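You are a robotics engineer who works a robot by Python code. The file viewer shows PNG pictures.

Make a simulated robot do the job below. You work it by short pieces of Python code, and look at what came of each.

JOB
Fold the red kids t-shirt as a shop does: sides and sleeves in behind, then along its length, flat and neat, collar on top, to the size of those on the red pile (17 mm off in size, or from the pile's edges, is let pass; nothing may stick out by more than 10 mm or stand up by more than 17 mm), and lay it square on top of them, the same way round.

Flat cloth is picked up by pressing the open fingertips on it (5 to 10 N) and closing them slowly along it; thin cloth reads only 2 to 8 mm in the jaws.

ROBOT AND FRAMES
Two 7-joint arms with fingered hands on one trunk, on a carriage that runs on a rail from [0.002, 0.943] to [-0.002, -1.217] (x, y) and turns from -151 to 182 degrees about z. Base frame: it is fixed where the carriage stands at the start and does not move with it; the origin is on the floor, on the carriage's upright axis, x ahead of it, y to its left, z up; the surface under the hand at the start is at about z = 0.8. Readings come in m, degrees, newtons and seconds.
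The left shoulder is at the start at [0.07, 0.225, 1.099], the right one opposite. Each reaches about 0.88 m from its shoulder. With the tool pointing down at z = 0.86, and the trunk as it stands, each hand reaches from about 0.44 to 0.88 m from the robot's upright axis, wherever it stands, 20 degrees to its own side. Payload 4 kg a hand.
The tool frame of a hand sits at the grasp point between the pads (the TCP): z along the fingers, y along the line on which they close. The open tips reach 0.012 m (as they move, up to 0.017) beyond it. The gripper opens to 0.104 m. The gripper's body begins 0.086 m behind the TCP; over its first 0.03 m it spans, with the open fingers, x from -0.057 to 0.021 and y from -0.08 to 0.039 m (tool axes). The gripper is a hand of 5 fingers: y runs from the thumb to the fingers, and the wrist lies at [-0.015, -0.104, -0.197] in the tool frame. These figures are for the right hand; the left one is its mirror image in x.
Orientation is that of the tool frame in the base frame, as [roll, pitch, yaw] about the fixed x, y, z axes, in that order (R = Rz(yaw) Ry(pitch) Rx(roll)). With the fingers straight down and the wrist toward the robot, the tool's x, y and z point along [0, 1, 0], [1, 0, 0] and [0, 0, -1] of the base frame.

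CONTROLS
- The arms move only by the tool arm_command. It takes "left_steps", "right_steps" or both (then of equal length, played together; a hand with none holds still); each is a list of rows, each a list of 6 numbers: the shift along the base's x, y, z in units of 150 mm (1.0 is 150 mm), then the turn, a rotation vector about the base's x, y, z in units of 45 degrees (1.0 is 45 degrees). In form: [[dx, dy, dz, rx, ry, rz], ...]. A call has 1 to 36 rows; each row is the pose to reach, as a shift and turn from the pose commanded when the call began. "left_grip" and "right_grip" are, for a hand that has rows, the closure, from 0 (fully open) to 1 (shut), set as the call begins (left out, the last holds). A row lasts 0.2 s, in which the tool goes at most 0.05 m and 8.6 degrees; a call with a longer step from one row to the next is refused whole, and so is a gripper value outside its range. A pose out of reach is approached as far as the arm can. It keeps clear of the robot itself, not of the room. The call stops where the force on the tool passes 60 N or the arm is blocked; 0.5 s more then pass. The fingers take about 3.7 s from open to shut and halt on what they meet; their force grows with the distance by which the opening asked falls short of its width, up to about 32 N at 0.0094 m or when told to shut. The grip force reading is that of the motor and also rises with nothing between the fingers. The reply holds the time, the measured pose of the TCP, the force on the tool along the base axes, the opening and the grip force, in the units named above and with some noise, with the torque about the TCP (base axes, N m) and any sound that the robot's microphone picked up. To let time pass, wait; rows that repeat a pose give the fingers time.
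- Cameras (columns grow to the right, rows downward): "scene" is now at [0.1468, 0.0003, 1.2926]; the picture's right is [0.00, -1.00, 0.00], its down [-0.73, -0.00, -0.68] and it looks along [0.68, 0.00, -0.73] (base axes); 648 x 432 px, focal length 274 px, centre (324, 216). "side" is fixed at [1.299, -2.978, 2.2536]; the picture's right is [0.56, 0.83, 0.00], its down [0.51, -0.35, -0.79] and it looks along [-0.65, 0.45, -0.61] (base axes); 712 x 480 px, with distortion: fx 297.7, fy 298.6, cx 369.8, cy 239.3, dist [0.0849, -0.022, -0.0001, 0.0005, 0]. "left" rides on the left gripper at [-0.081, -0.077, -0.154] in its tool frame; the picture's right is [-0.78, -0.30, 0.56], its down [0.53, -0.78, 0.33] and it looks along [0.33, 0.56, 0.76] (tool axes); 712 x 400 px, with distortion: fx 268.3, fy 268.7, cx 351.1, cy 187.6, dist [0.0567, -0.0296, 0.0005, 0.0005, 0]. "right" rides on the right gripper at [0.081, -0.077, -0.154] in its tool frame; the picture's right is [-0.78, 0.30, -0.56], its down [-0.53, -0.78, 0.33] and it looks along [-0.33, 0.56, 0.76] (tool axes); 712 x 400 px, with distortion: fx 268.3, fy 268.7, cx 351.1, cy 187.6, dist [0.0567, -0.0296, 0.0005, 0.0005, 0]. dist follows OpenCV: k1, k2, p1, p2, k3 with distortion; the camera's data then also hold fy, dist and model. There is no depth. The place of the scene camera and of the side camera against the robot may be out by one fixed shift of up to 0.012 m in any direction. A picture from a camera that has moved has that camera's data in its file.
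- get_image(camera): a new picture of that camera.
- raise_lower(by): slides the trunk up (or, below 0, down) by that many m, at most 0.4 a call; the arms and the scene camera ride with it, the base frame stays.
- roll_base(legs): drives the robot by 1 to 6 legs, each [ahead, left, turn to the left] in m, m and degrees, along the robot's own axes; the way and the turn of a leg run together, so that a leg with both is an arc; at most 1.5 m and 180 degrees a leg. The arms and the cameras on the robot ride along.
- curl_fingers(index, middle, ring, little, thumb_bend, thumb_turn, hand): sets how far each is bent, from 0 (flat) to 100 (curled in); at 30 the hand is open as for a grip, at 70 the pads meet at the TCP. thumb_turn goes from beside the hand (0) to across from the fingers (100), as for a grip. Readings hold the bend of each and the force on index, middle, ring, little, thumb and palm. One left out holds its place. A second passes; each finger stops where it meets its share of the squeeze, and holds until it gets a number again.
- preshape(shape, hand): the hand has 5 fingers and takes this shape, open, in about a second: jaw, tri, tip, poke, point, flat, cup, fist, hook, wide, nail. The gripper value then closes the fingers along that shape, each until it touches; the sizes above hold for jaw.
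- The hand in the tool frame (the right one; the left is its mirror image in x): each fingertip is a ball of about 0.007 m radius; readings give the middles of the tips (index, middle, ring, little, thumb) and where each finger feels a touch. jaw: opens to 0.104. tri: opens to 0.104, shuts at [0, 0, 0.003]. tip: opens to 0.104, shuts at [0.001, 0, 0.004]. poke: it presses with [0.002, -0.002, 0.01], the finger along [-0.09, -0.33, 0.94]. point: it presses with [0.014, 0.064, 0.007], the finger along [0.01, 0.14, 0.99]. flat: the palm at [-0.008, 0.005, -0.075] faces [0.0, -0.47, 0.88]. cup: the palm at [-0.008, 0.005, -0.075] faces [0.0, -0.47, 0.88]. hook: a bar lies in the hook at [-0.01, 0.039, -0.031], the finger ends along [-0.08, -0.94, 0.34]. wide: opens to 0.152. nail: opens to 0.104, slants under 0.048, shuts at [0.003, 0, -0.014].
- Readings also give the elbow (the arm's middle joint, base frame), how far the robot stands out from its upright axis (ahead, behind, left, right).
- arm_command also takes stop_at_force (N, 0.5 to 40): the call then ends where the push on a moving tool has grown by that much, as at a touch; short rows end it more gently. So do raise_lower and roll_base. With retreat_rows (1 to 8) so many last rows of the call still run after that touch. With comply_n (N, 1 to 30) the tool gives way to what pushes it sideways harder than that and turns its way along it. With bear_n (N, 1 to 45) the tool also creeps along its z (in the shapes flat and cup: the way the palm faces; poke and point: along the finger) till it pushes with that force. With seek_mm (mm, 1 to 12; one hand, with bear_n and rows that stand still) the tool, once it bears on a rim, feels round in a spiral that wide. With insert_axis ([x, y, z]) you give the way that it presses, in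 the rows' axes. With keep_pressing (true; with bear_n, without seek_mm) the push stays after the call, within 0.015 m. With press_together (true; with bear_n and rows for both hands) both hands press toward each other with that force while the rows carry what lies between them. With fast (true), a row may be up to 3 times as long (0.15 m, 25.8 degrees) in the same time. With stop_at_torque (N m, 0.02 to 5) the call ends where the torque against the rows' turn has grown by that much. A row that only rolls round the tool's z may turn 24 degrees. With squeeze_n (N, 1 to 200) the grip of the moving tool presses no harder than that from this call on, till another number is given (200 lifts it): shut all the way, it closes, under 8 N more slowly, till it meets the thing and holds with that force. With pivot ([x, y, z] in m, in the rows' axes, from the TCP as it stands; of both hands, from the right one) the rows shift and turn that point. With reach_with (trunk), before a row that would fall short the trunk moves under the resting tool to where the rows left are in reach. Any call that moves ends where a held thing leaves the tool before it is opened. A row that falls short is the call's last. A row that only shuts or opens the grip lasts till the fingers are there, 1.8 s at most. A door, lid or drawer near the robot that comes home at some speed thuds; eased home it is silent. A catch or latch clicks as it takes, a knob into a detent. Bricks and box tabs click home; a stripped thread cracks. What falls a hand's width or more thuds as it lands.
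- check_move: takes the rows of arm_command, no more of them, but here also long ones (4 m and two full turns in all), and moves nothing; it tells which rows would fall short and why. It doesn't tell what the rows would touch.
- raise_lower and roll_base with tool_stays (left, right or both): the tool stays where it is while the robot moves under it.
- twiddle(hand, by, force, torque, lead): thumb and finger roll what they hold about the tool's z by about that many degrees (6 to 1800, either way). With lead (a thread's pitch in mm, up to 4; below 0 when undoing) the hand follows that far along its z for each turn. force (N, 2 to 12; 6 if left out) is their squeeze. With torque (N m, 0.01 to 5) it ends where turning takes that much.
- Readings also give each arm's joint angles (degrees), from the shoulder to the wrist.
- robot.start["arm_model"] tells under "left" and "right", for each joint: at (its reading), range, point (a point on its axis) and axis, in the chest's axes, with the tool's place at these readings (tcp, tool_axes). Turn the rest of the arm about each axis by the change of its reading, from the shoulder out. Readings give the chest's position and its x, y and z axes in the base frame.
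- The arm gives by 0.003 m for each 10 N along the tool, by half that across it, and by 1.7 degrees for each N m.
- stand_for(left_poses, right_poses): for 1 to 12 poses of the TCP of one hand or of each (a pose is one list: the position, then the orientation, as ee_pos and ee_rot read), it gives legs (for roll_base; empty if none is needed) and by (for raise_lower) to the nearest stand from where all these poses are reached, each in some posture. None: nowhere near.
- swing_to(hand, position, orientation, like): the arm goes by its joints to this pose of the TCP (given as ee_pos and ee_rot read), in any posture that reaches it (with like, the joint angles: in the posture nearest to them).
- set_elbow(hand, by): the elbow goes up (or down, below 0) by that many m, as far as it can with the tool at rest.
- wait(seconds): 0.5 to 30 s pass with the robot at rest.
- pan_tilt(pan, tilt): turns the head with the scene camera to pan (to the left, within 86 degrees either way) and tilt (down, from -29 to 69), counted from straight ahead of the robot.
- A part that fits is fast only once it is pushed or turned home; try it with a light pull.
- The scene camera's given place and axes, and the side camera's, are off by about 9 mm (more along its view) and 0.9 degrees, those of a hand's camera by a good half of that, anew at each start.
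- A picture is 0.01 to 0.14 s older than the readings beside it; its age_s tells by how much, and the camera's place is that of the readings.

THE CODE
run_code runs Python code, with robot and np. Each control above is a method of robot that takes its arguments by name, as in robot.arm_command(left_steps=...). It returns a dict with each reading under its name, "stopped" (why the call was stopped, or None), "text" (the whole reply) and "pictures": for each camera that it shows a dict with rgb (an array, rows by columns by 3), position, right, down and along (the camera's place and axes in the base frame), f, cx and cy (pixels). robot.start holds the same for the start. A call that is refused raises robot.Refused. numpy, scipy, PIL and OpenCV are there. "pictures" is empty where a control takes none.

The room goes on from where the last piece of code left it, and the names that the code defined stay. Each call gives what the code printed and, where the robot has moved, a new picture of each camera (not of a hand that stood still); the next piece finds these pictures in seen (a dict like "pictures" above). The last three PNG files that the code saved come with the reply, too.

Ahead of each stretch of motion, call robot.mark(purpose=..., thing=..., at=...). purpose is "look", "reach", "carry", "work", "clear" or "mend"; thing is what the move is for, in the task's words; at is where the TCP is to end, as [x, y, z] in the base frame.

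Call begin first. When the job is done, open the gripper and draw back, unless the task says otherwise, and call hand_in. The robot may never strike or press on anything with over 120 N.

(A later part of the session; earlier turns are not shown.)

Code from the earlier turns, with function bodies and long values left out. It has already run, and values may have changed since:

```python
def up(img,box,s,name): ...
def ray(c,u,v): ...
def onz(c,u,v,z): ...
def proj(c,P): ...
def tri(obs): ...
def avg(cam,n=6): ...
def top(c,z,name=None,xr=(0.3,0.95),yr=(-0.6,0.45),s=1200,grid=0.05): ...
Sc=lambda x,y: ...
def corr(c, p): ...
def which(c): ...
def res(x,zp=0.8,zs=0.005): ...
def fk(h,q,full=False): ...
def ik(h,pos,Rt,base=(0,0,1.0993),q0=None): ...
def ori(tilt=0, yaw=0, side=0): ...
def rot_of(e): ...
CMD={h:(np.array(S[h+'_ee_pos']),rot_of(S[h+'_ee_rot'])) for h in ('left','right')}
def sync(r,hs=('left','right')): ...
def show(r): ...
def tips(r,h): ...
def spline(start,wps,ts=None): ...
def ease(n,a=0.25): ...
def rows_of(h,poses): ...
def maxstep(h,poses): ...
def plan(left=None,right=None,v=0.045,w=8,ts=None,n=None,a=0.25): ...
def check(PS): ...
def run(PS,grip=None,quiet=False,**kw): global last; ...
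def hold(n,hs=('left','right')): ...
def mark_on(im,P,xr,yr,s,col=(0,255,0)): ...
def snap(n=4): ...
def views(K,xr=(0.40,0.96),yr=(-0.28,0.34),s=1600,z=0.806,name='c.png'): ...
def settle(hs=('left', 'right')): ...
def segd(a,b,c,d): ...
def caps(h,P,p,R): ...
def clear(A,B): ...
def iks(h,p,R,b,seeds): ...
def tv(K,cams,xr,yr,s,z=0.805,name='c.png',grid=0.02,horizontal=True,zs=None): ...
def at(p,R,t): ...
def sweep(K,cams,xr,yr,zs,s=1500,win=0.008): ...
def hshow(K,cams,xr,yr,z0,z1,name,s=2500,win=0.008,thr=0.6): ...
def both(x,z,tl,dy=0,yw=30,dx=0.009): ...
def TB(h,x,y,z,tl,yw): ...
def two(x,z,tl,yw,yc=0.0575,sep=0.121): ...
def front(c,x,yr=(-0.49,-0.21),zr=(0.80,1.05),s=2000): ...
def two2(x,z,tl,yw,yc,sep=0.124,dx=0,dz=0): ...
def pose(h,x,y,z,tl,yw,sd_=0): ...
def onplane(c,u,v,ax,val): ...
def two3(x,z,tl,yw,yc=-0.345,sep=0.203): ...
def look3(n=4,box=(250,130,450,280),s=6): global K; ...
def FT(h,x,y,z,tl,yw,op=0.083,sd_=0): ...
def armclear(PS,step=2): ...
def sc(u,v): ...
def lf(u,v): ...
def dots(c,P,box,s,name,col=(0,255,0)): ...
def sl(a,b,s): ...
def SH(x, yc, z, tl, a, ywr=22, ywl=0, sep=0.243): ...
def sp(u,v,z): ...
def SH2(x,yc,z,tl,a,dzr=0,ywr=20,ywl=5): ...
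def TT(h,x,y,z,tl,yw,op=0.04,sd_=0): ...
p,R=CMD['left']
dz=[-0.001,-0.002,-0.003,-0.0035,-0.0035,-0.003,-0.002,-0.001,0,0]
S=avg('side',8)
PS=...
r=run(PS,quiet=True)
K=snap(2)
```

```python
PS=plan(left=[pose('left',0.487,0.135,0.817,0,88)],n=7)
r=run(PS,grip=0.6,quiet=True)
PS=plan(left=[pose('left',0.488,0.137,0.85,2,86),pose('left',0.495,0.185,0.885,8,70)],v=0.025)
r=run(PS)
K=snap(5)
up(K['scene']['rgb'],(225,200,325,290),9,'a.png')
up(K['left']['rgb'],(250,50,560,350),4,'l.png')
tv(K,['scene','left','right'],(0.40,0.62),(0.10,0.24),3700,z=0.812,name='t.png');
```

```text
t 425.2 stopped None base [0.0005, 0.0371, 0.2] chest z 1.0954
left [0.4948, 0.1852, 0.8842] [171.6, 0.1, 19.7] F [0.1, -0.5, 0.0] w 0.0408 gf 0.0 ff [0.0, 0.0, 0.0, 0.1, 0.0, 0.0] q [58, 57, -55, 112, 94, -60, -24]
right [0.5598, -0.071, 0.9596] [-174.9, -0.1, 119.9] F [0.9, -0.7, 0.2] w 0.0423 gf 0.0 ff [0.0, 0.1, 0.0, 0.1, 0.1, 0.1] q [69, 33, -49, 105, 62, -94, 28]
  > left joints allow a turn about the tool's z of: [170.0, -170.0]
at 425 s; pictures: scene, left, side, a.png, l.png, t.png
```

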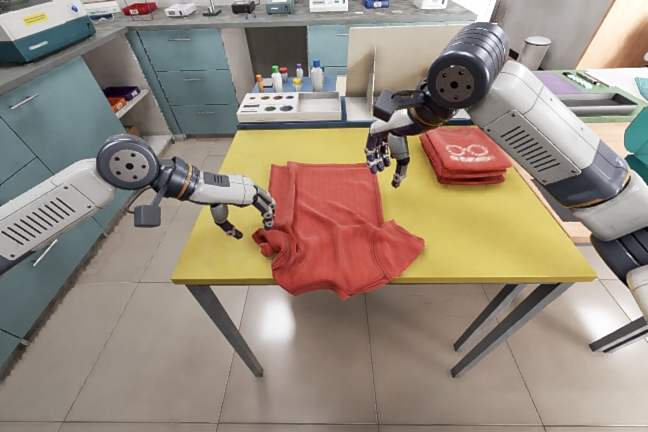

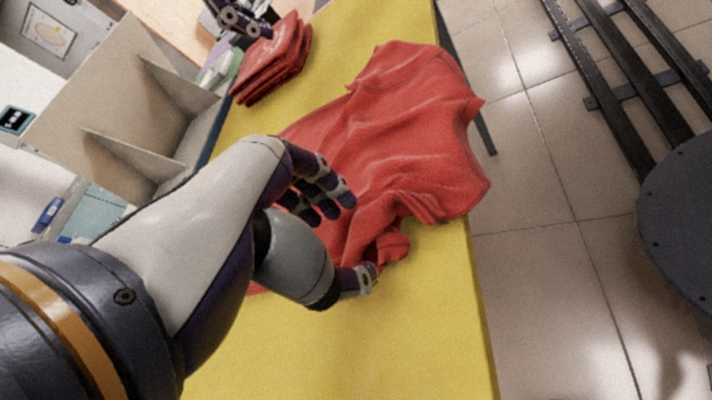

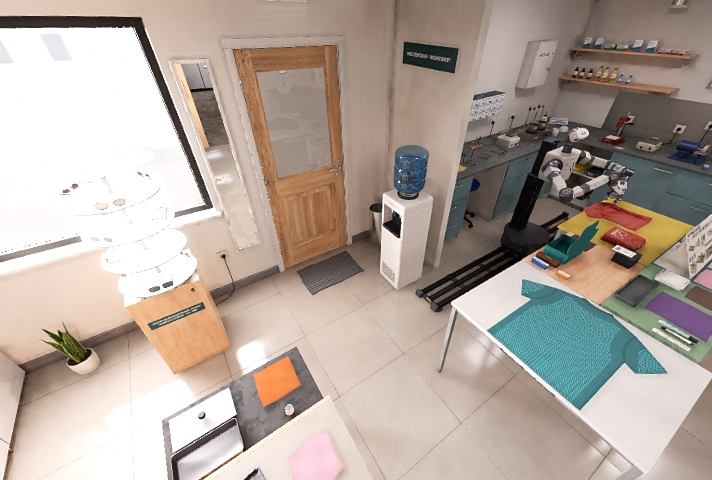

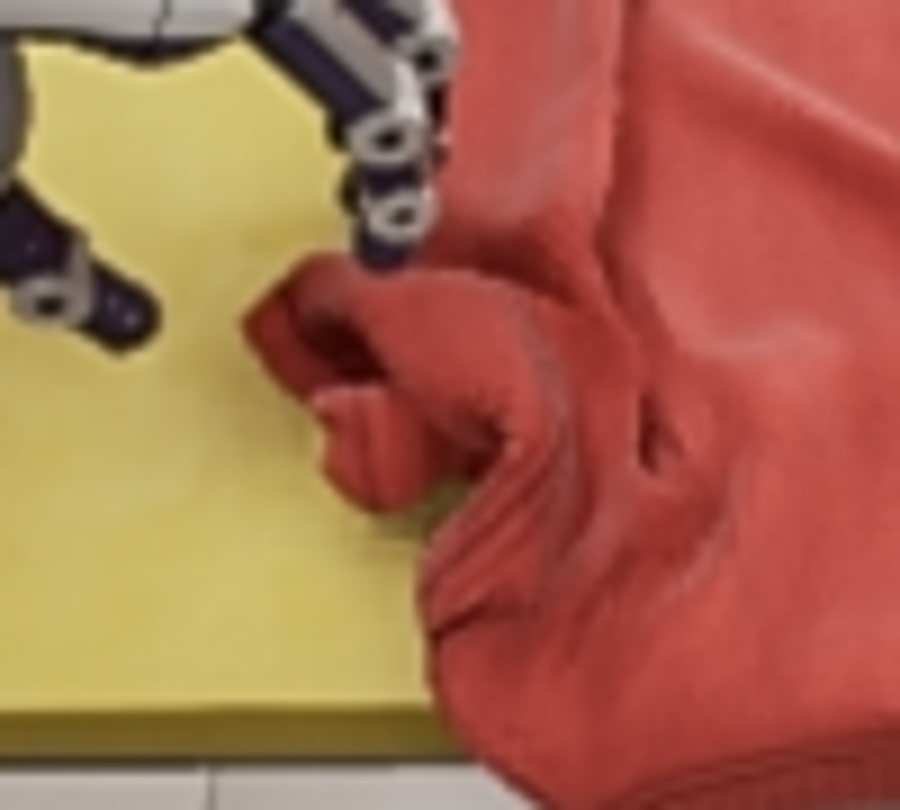

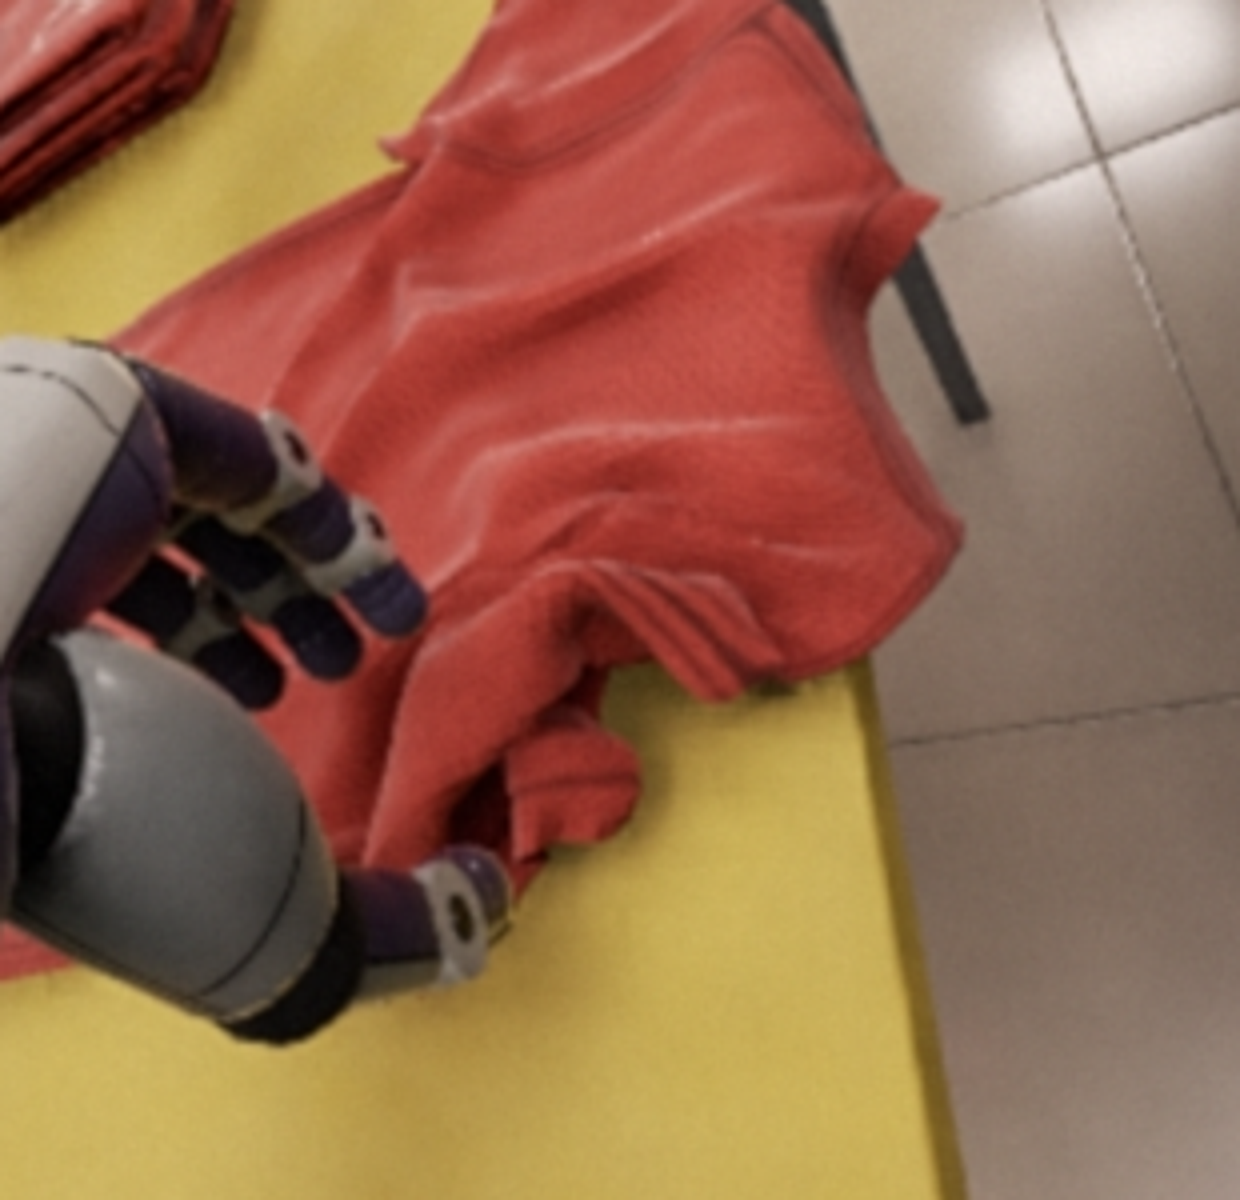

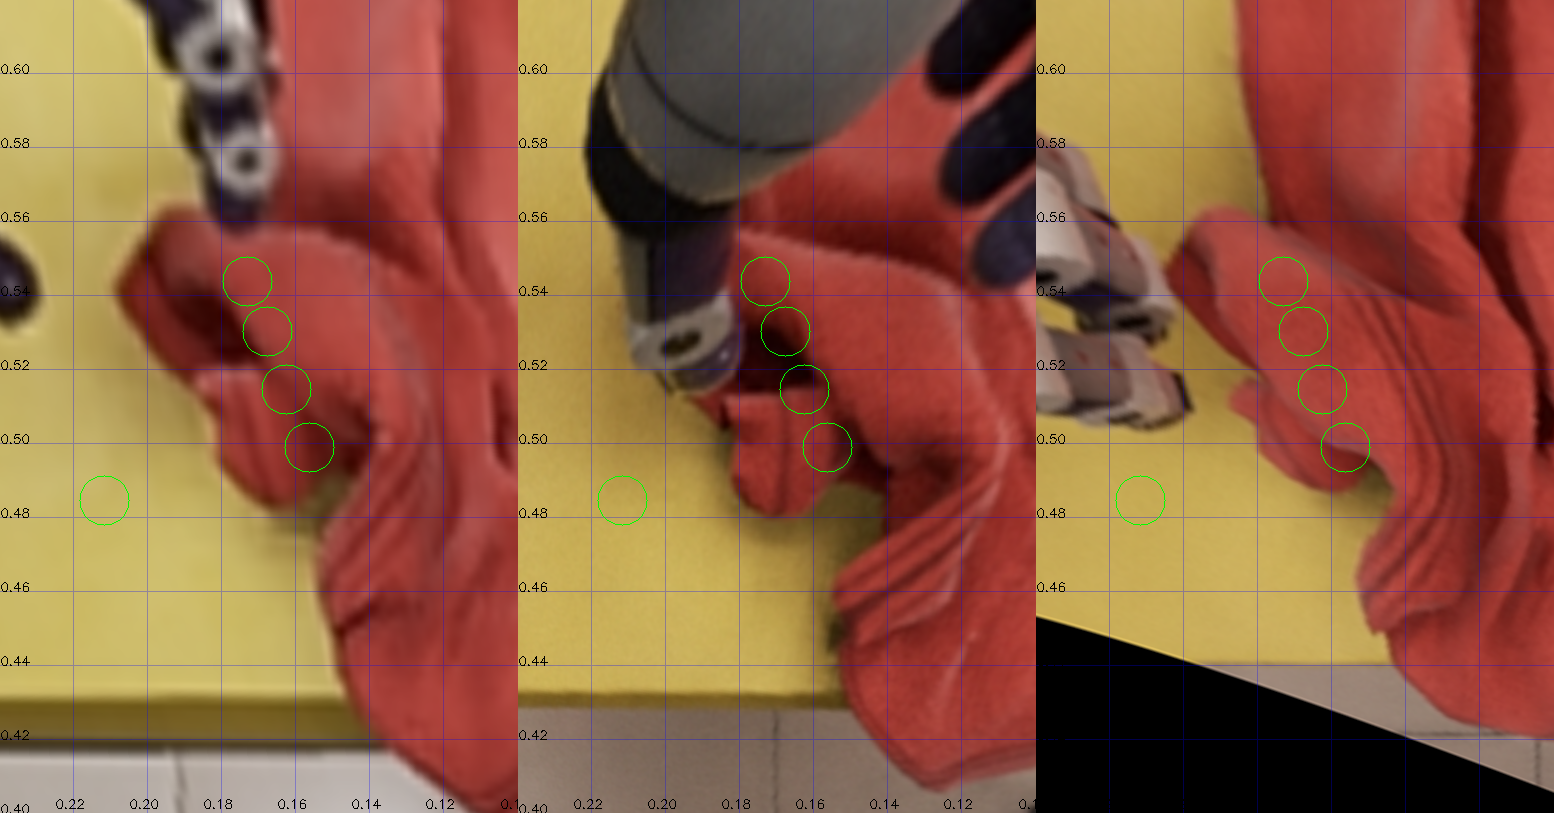

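```python
tv(K,['scene','right'],(0.40,0.62),(-0.22,-0.04),4000,z=0.81,name='a.png');
tv(K,['scene'],(0.36,0.92),(-0.26,0.32),2200,z=0.808,name='t.png');
up(K['right']['rgb'],(200,220,400,390),6,'r.png')
print(tri([(K['scene'],225+313/9-.44,200+403/9-.44),(K['left'],250+515/4-.38,50+858/4-.38)]))
```

```text
(array([0.51047702, 0.18503201, 0.81696997]), [array([-0.1,  0.4]), array([-0.9, -0.3])])
at 425 s; pictures: a.png, t.png, r.png
```

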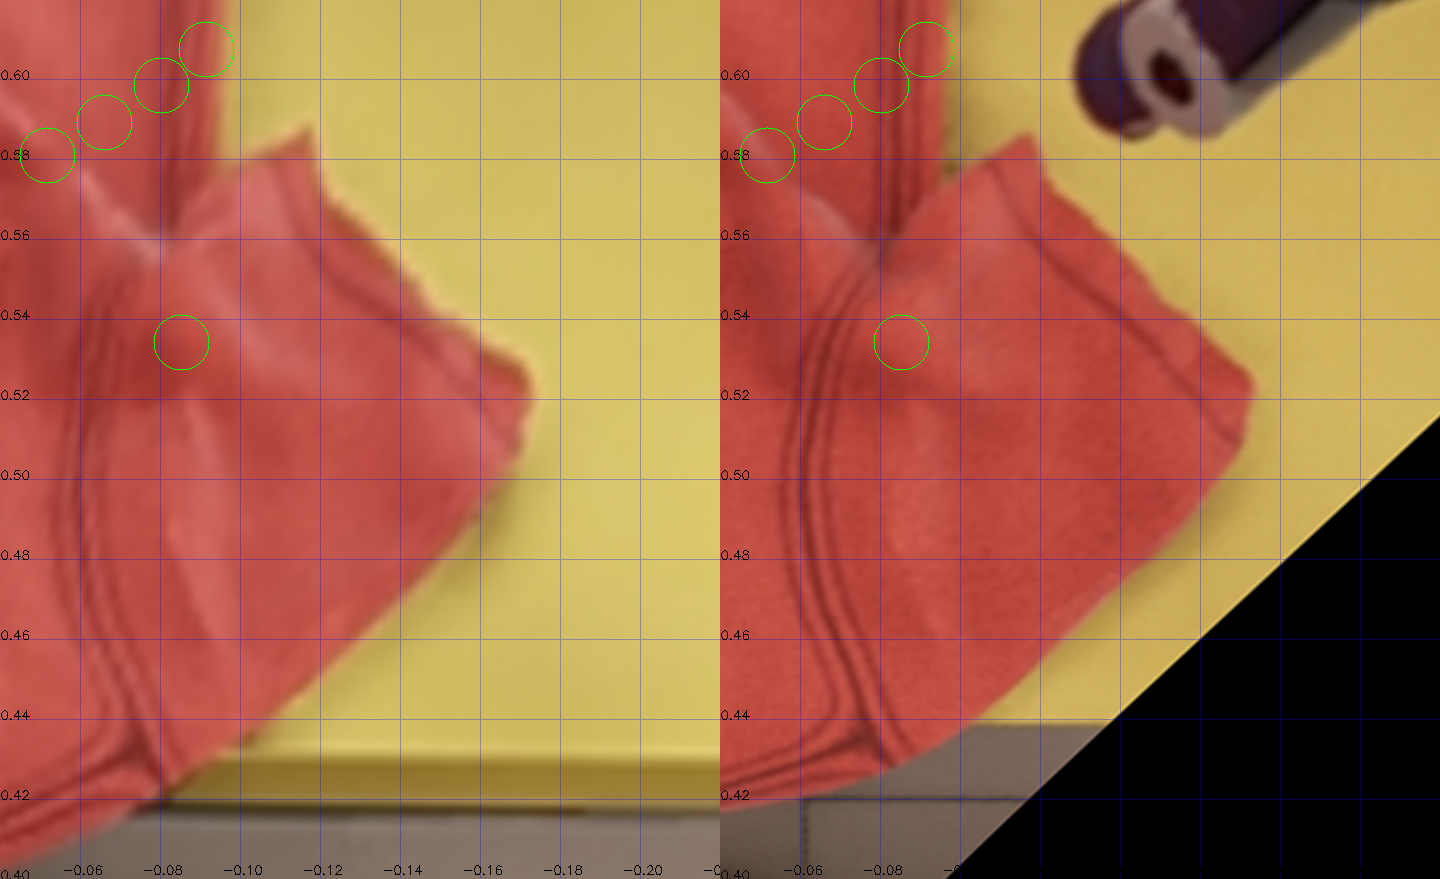

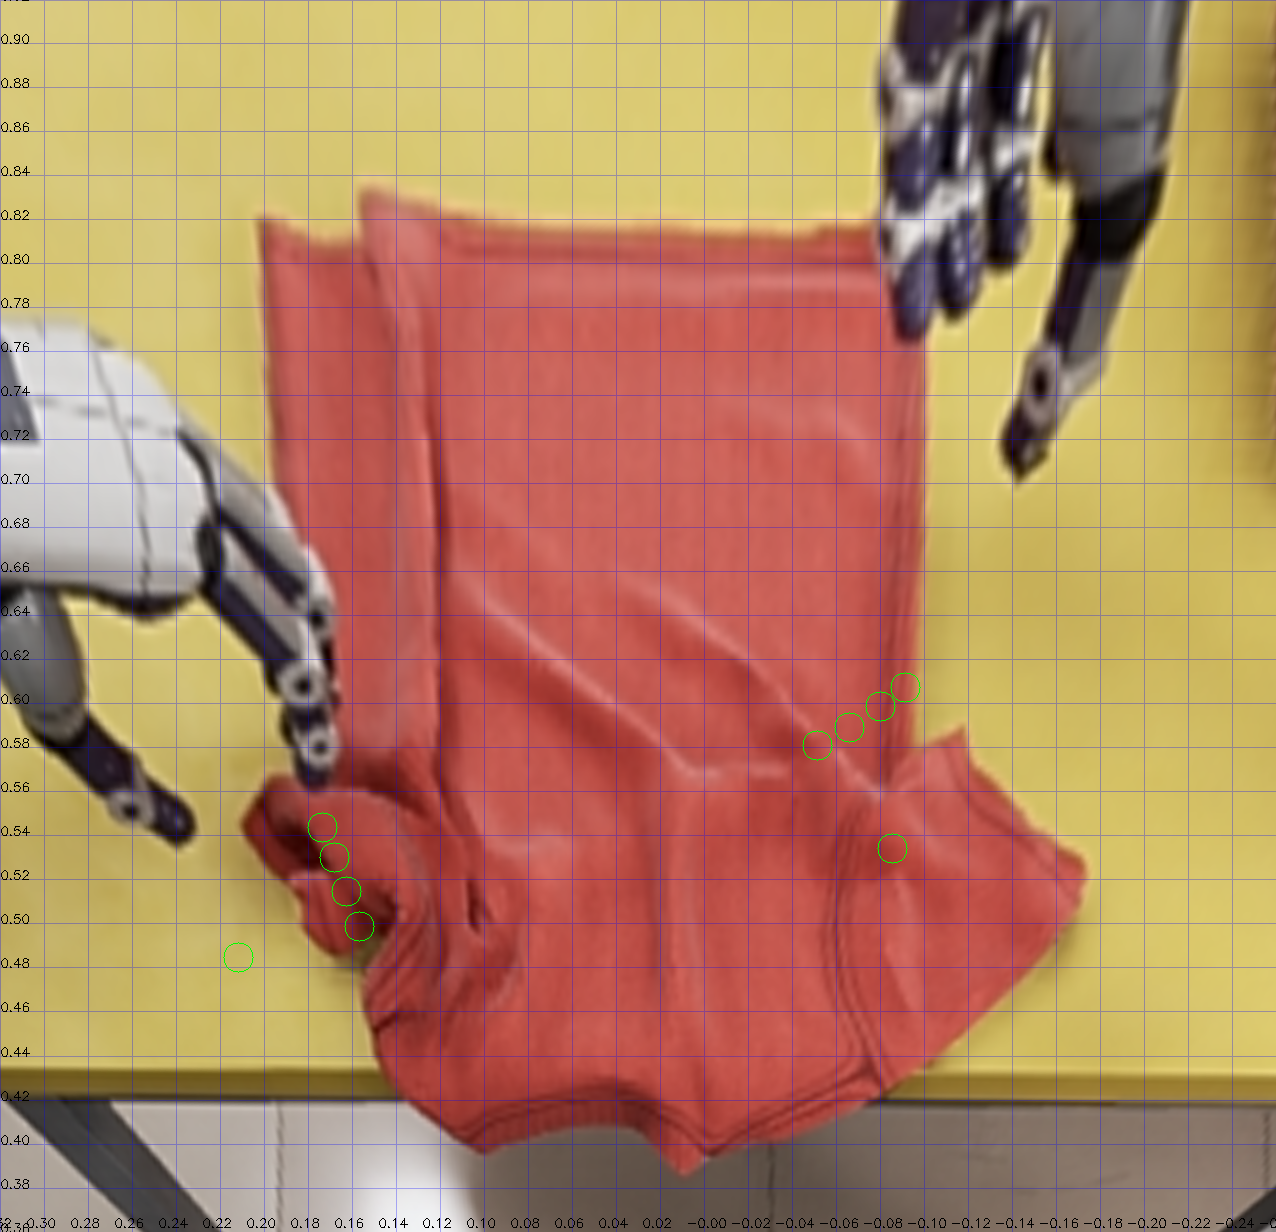

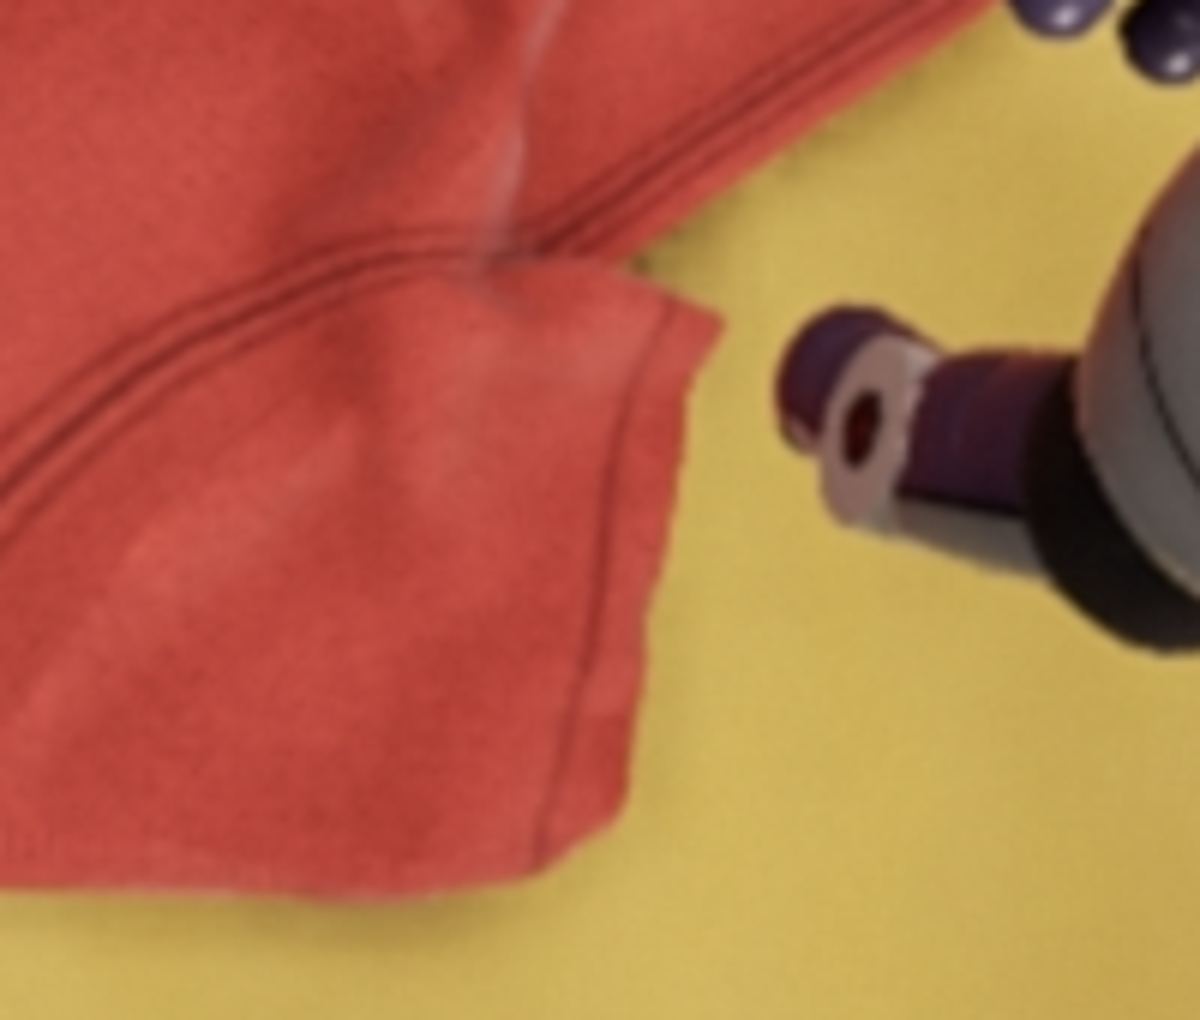

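```python
op=0.041
W=[FT('left',0.524,0.180,0.86,3,25,op),FT('left',0.526,0.175,0.828,0,-2,op),FT('left',0.526,0.173,0.8125,0,-6,op)]
PS=plan(left=W,v=0.025)
check(PS);print(armclear(PS),W[-1][0])
robot.mark(purpose="mend",thing="tip of the left sleeve",at=list(W[-1][0]))
r=run(PS)
print(tips(r,'left').round(4))
K=snap(3)
up(K['scene']['rgb'],(225,200,325,290),9,'a.png')
up(K['left']['rgb'],(250,100,510,350),4,'l.png')
up(K['right']['rgb'],(0,0,250,150),5,'r.png')
```

```text
12 rows: every row is in reach
left fingertips at the last pose, as now bent (base frame): [[0.527, 0.165, 0.811], [0.525, 0.181, 0.811], [0.524, 0.198, 0.815], [0.524, 0.213, 0.827], [0.469, 0.165, 0.812]]
[np.float64(0.196), np.float64(0.201), np.float64(0.204), np.float64(0.176), np.float64(0.146), np.float64(0.135), np.float64(0.139)] [0.49841471 0.1675869  0.8165    ]
t 428.0 stopped None base [0.0005, 0.0371, 0.2] chest z 1.0959
left [0.4984, 0.1677, 0.8165] [179.6, 0.2, 95.9] F [-0.2, -0.3, 1.8] w 0.0411 gf 0.2 ff [0.1, 0.0, 0.1, 0.1, 0.0, 0.1] q [55, 41, -66, 124, 30, -95, 75]
right [0.5597, -0.0709, 0.9599] [-174.9, -0.1, 119.9] F [1.1, -0.6, 0.2] w 0.0423 gf 0.1 ff [0.0, 0.0, 0.0, 0.0, 0.0, 0.1] q [69, 33, -49, 105, 62, -94, 28]
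  > left joints allow a turn about the tool's z of: [240.0, -90.0]
[[0.5255 0.1652 0.8126]
 [0.5249 0.1817 0.8126]
 [0.5241 0.1981 0.8163]
 [0.5237 0.2128 0.8284]
 [0.4694 0.1641 0.8133]]
at 428 s; pictures: scene, left, side, a.png, l.png, r.png
```

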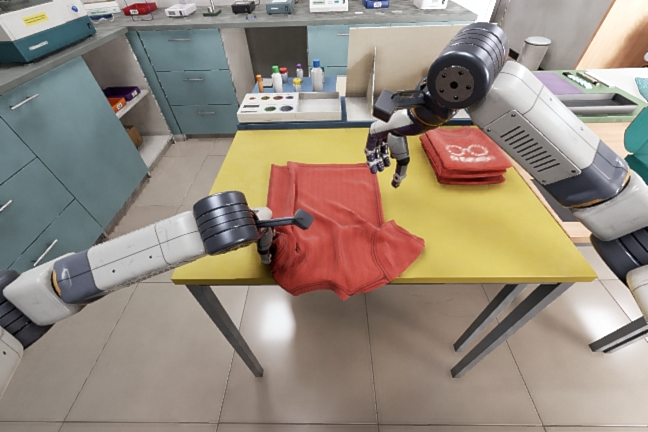

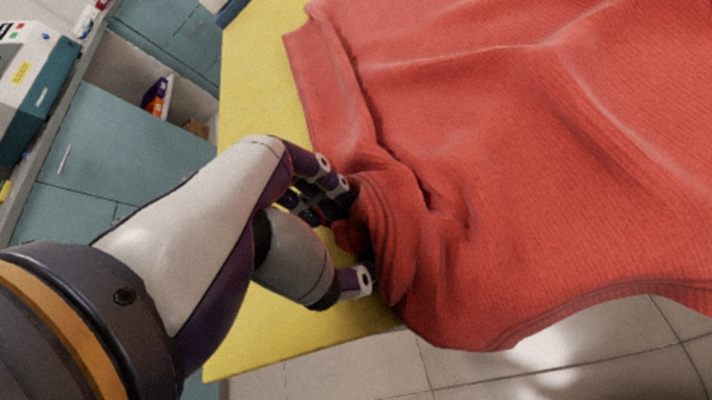

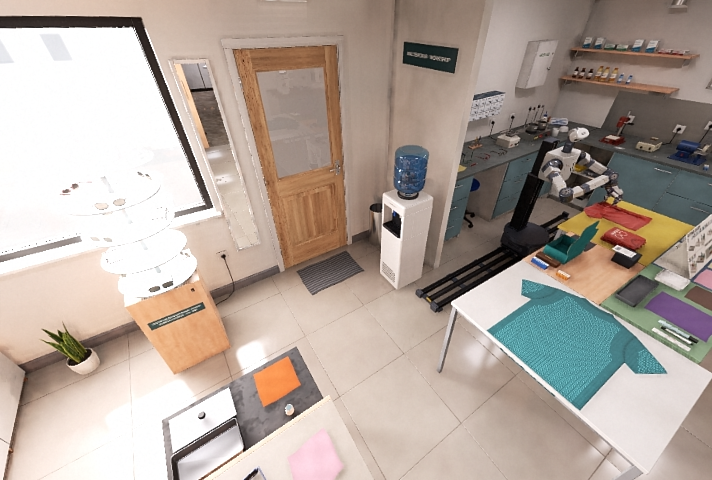

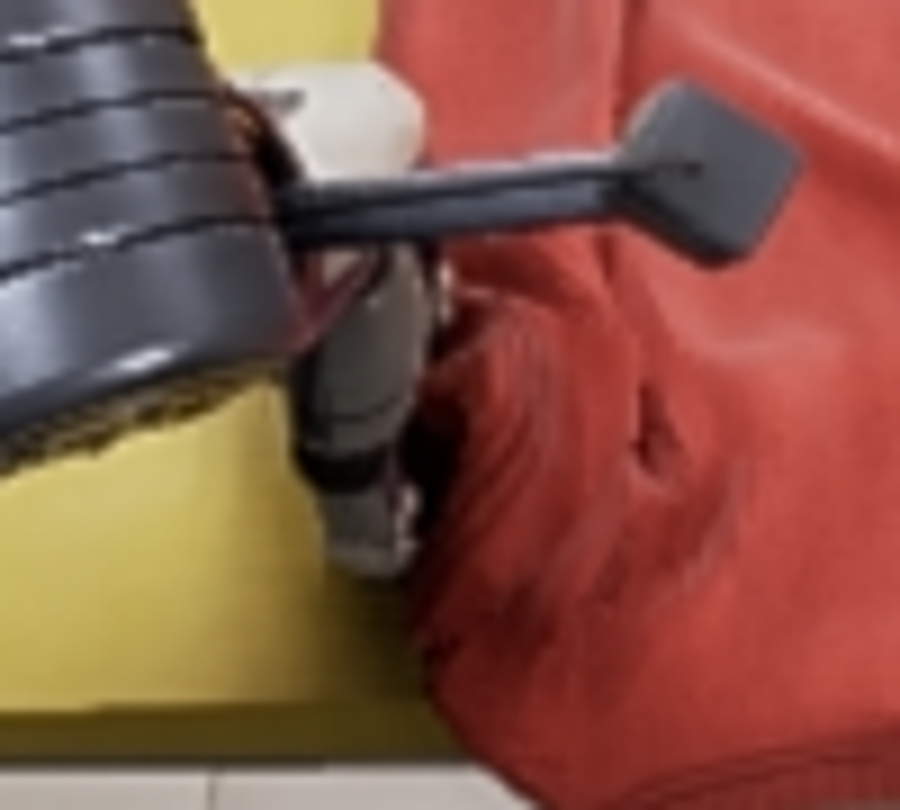

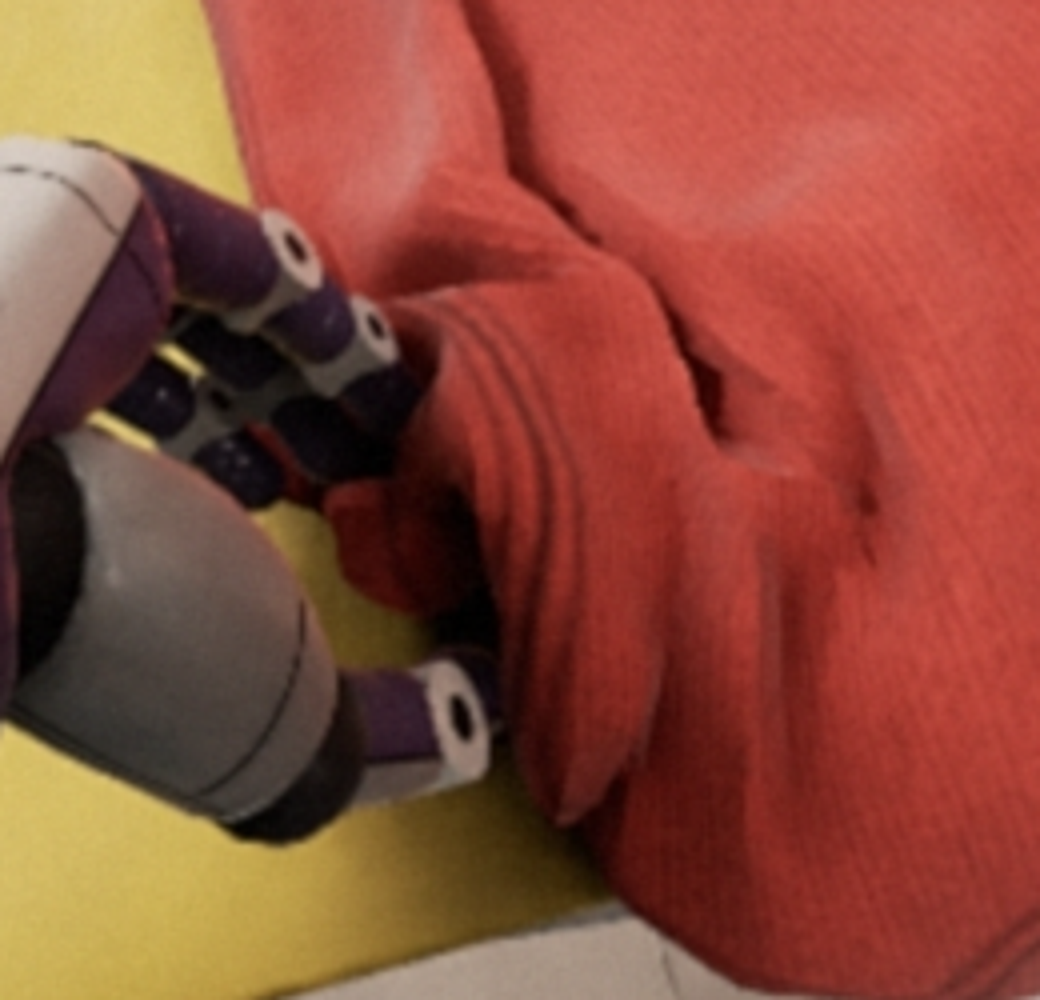

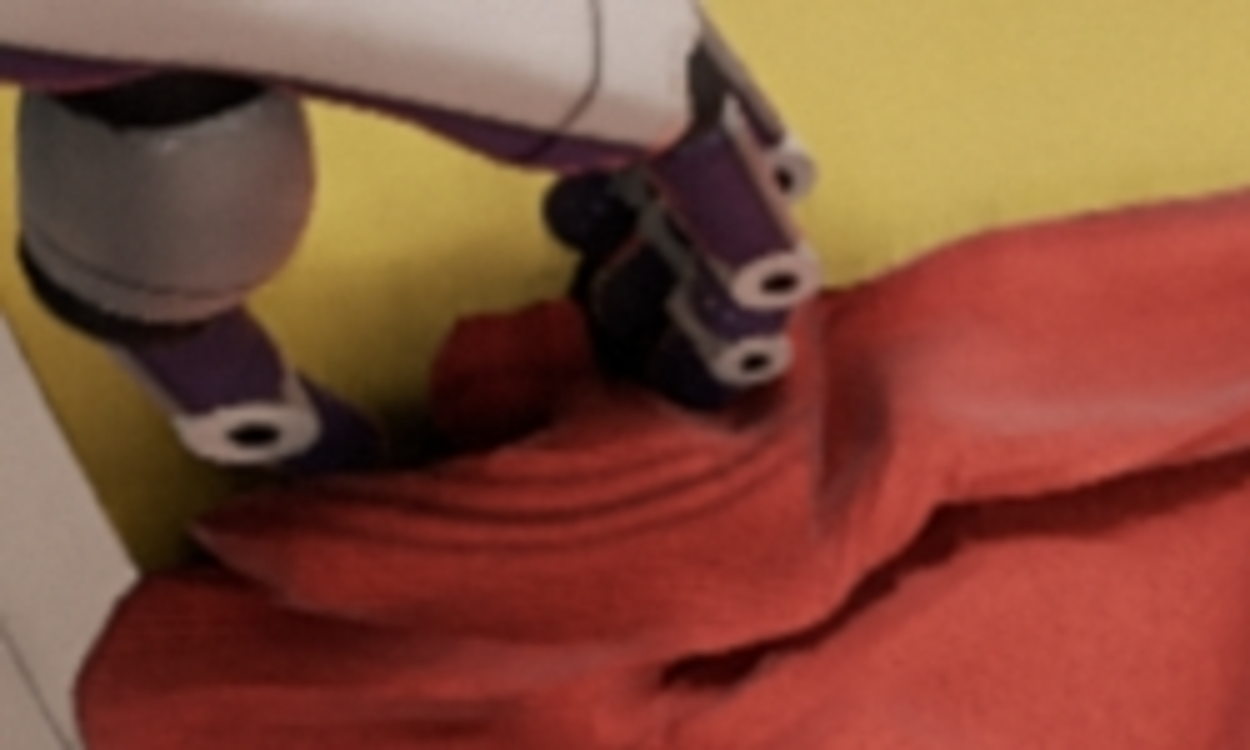

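```python
p,R=CMD['left']
r=run({'left':[(p+np.array([0,0.004,-0.001])*min(1,(i+1)/3),R) for i in range(10)]},grip=1)
PS=plan(left=[pose('left',0.499,0.19,0.835,0,5),pose('left',0.505,0.235,0.848,0,35)],v=0.022)
r=run(PS)
K=snap(3)
up(K['scene']['rgb'],(190,170,340,310),7,'a.png')
up(K['left']['rgb'],(250,50,600,400),3,'l.png')
up(K['right']['rgb'],(0,0,300,200),4,'r.png')
```

```text
t 430.3 stopped None base [0.0005, 0.0371, 0.2] chest z 1.0958
left [0.4981, 0.1718, 0.8165] [179.5, 0.3, 95.8] F [0.3, 0.2, 5.2] w 0.0 gf 32.1 ff [0.1, 0.0, 0.1, 0.0, 0.1, 0.0] q [54, 42, -66, 124, 31, -94, 74]
right [0.5594, -0.0712, 0.96] [-175.0, -0.1, 119.9] F [1.0, -0.5, 0.3] w 0.0423 gf 0.0 ff [0.0, 0.0, 0.0, 0.0, 0.0, 0.0] q [69, 33, -49, 105, 62, -94, 28]
  > left joints allow a turn about the tool's z of: [240.0, -90.0]
t 432.2 stopped None base [0.0005, 0.0371, 0.2] chest z 1.0958
left [0.5053, 0.2355, 0.848] [179.7, 0.1, 54.8] F [0.0, -0.5, -0.1] w 0.0 gf 31.9 ff [0.1, 0.0, 0.1, 0.1, 0.1, 0.1] q [57, 62, -60, 120, 65, -62, 20]
right [0.5599, -0.071, 0.9597] [-174.9, -0.1, 119.9] F [1.0, -1.0, 0.2] w 0.0423 gf 0.0 ff [0.0, 0.0, 0.0, 0.0, 0.0, 0.0] q [69, 33, -49, 105, 62, -94, 28]
  > left joints allow a turn about the tool's z of: [190.0, -140.0]
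at 435 s; pictures: scene, left, side, a.png, l.png, r.png
```

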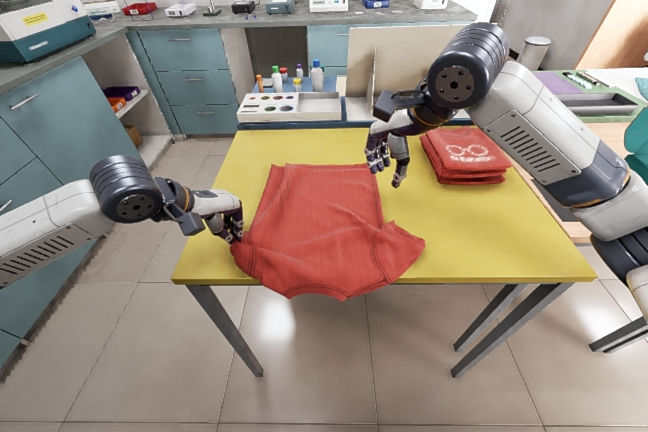

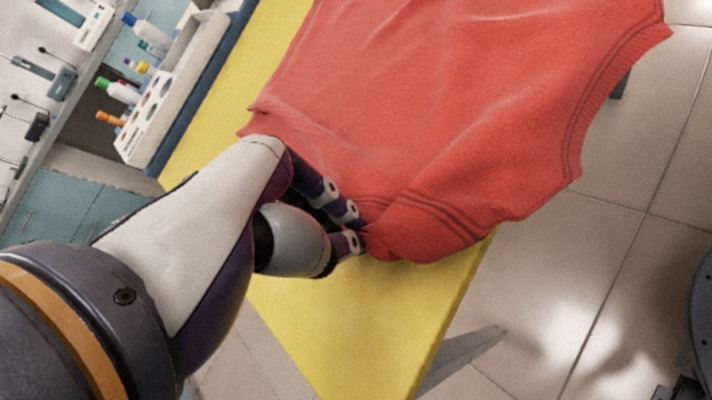

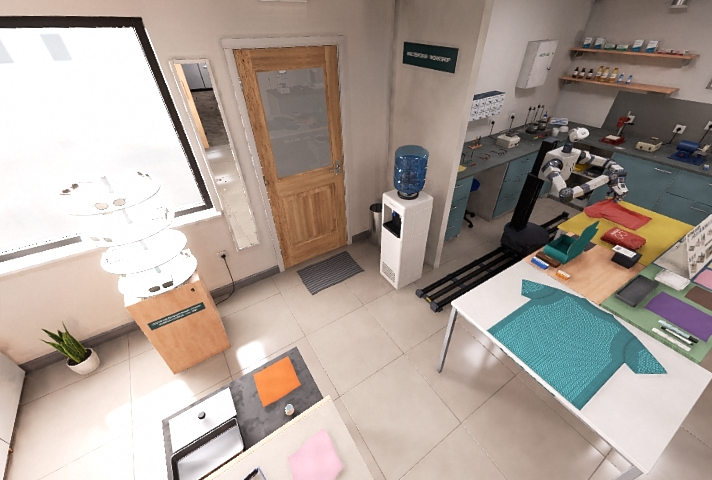

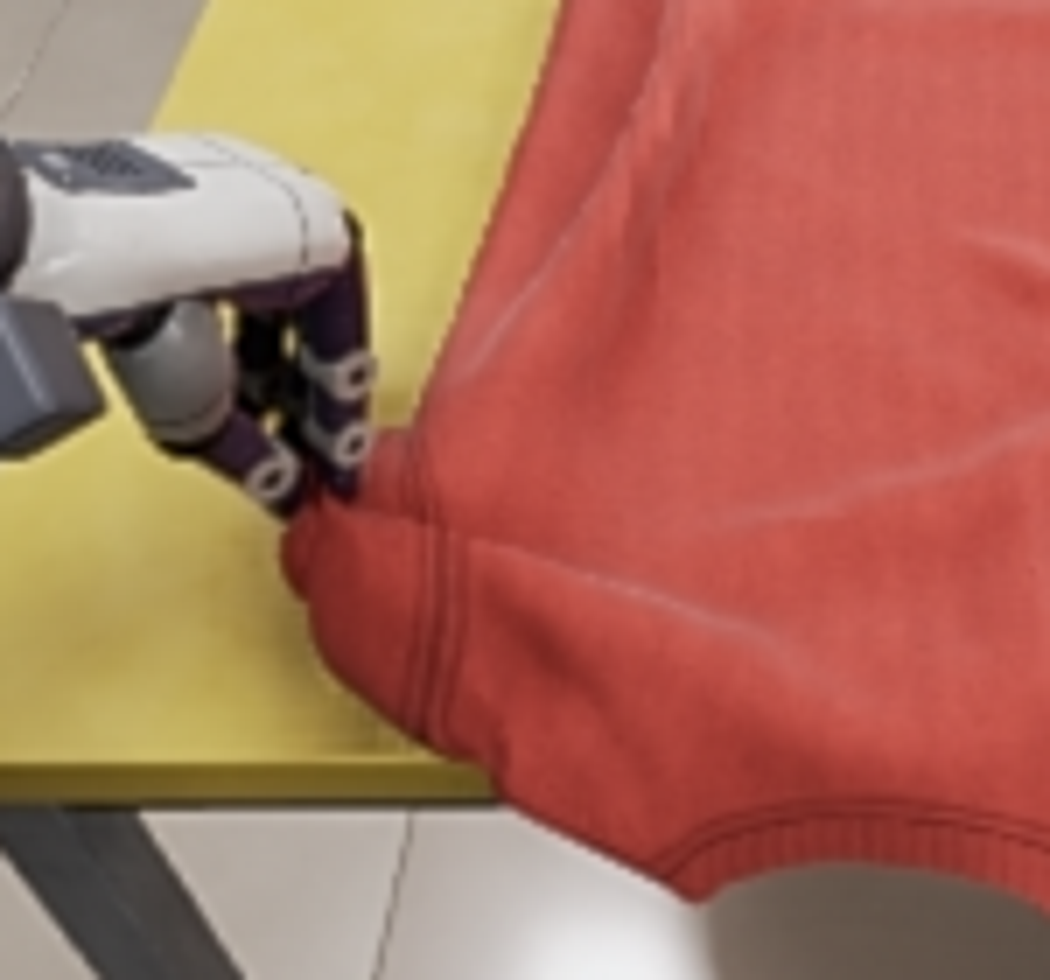

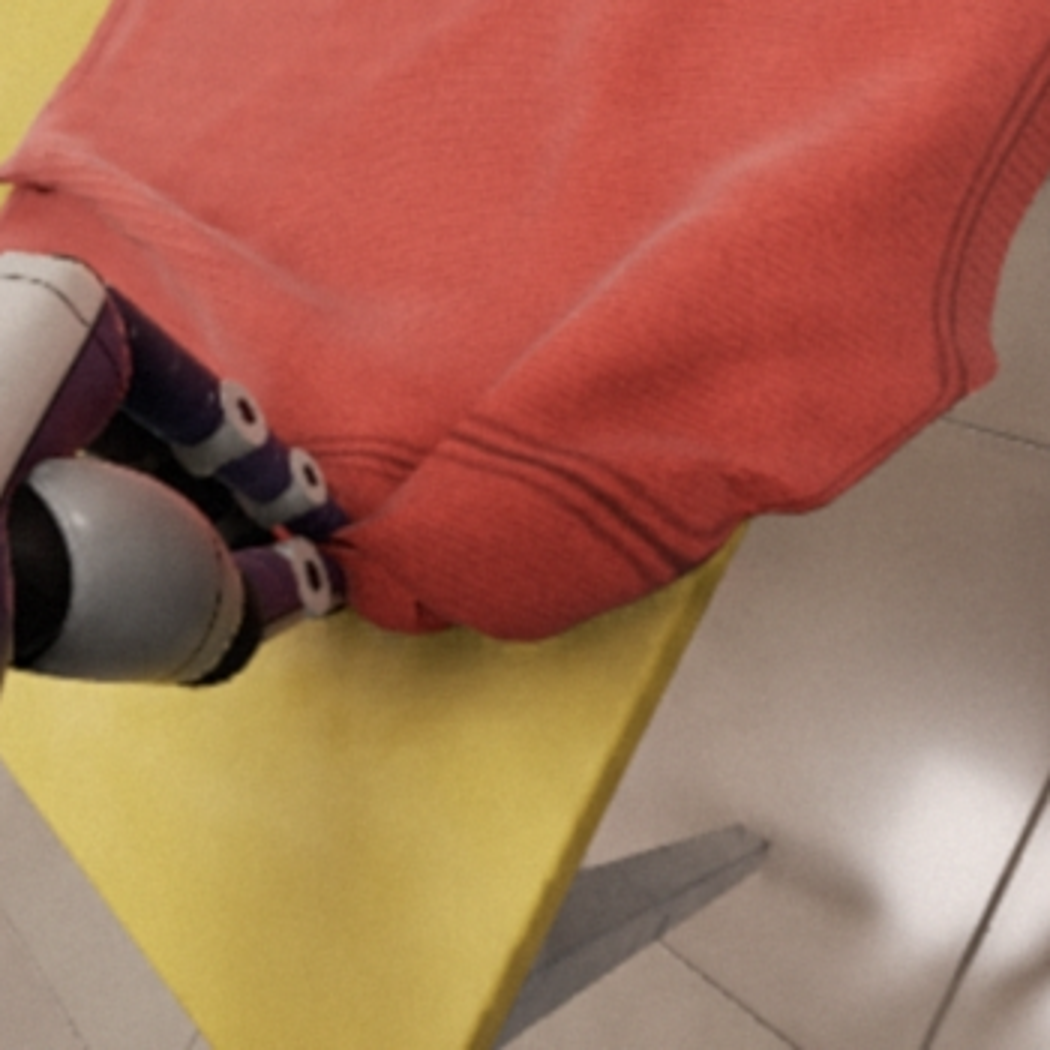

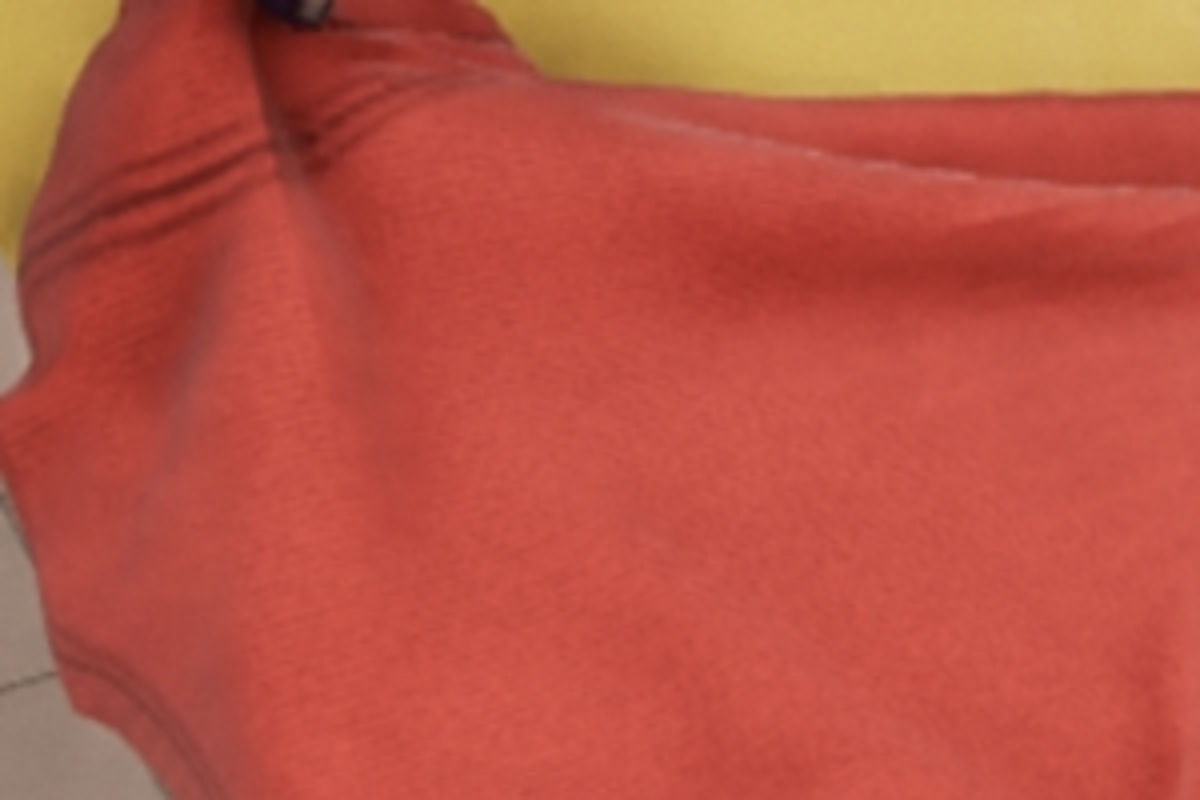

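```python
PS=plan(left=[pose('left',0.512,0.252,0.84,0,52),pose('left',0.515,0.258,0.821,0,62)],v=0.02)
r=run(PS,quiet=True)
r=run(hold(7,['left']),grip=0.6,quiet=True)
PS=plan(left=[pose('left',0.515,0.26,0.86,0,60),pose('left',0.57,0.262,0.92,0,40)],v=0.03)
r=run(PS)
K=snap(5)
up(K['scene']['rgb'],(190,170,340,310),7,'a.png')
up(K['left']['rgb'],(300,100,650,400),3,'l.png')
tv(K,['scene','left','right'],(0.40,0.62),(0.14,0.32),2900,z=0.81,name='t.png');
```

```text
t 443.7 stopped None base [0.0005, 0.0371, 0.2] chest z 1.0955
left [0.5695, 0.2616, 0.9193] [179.9, 0.2, 49.9] F [-0.1, -0.1, 0.0] w 0.0423 gf 0.0 ff [0.0, 0.0, 0.0, 0.0, 0.0, 0.0] q [70, 57, -60, 104, 81, -68, 3]
right [0.56, -0.0709, 0.9598] [-174.9, -0.1, 119.9] F [1.0, -0.7, 0.3] w 0.0423 gf 0.1 ff [0.0, 0.0, 0.1, 0.0, 0.0, 0.0] q [69, 33, -49, 105, 62, -94, 28]
  > left joints allow a turn about the tool's z of: [160.0, -170.0]
at 444 s; pictures: scene, left, side, a.png, l.png, t.png
```

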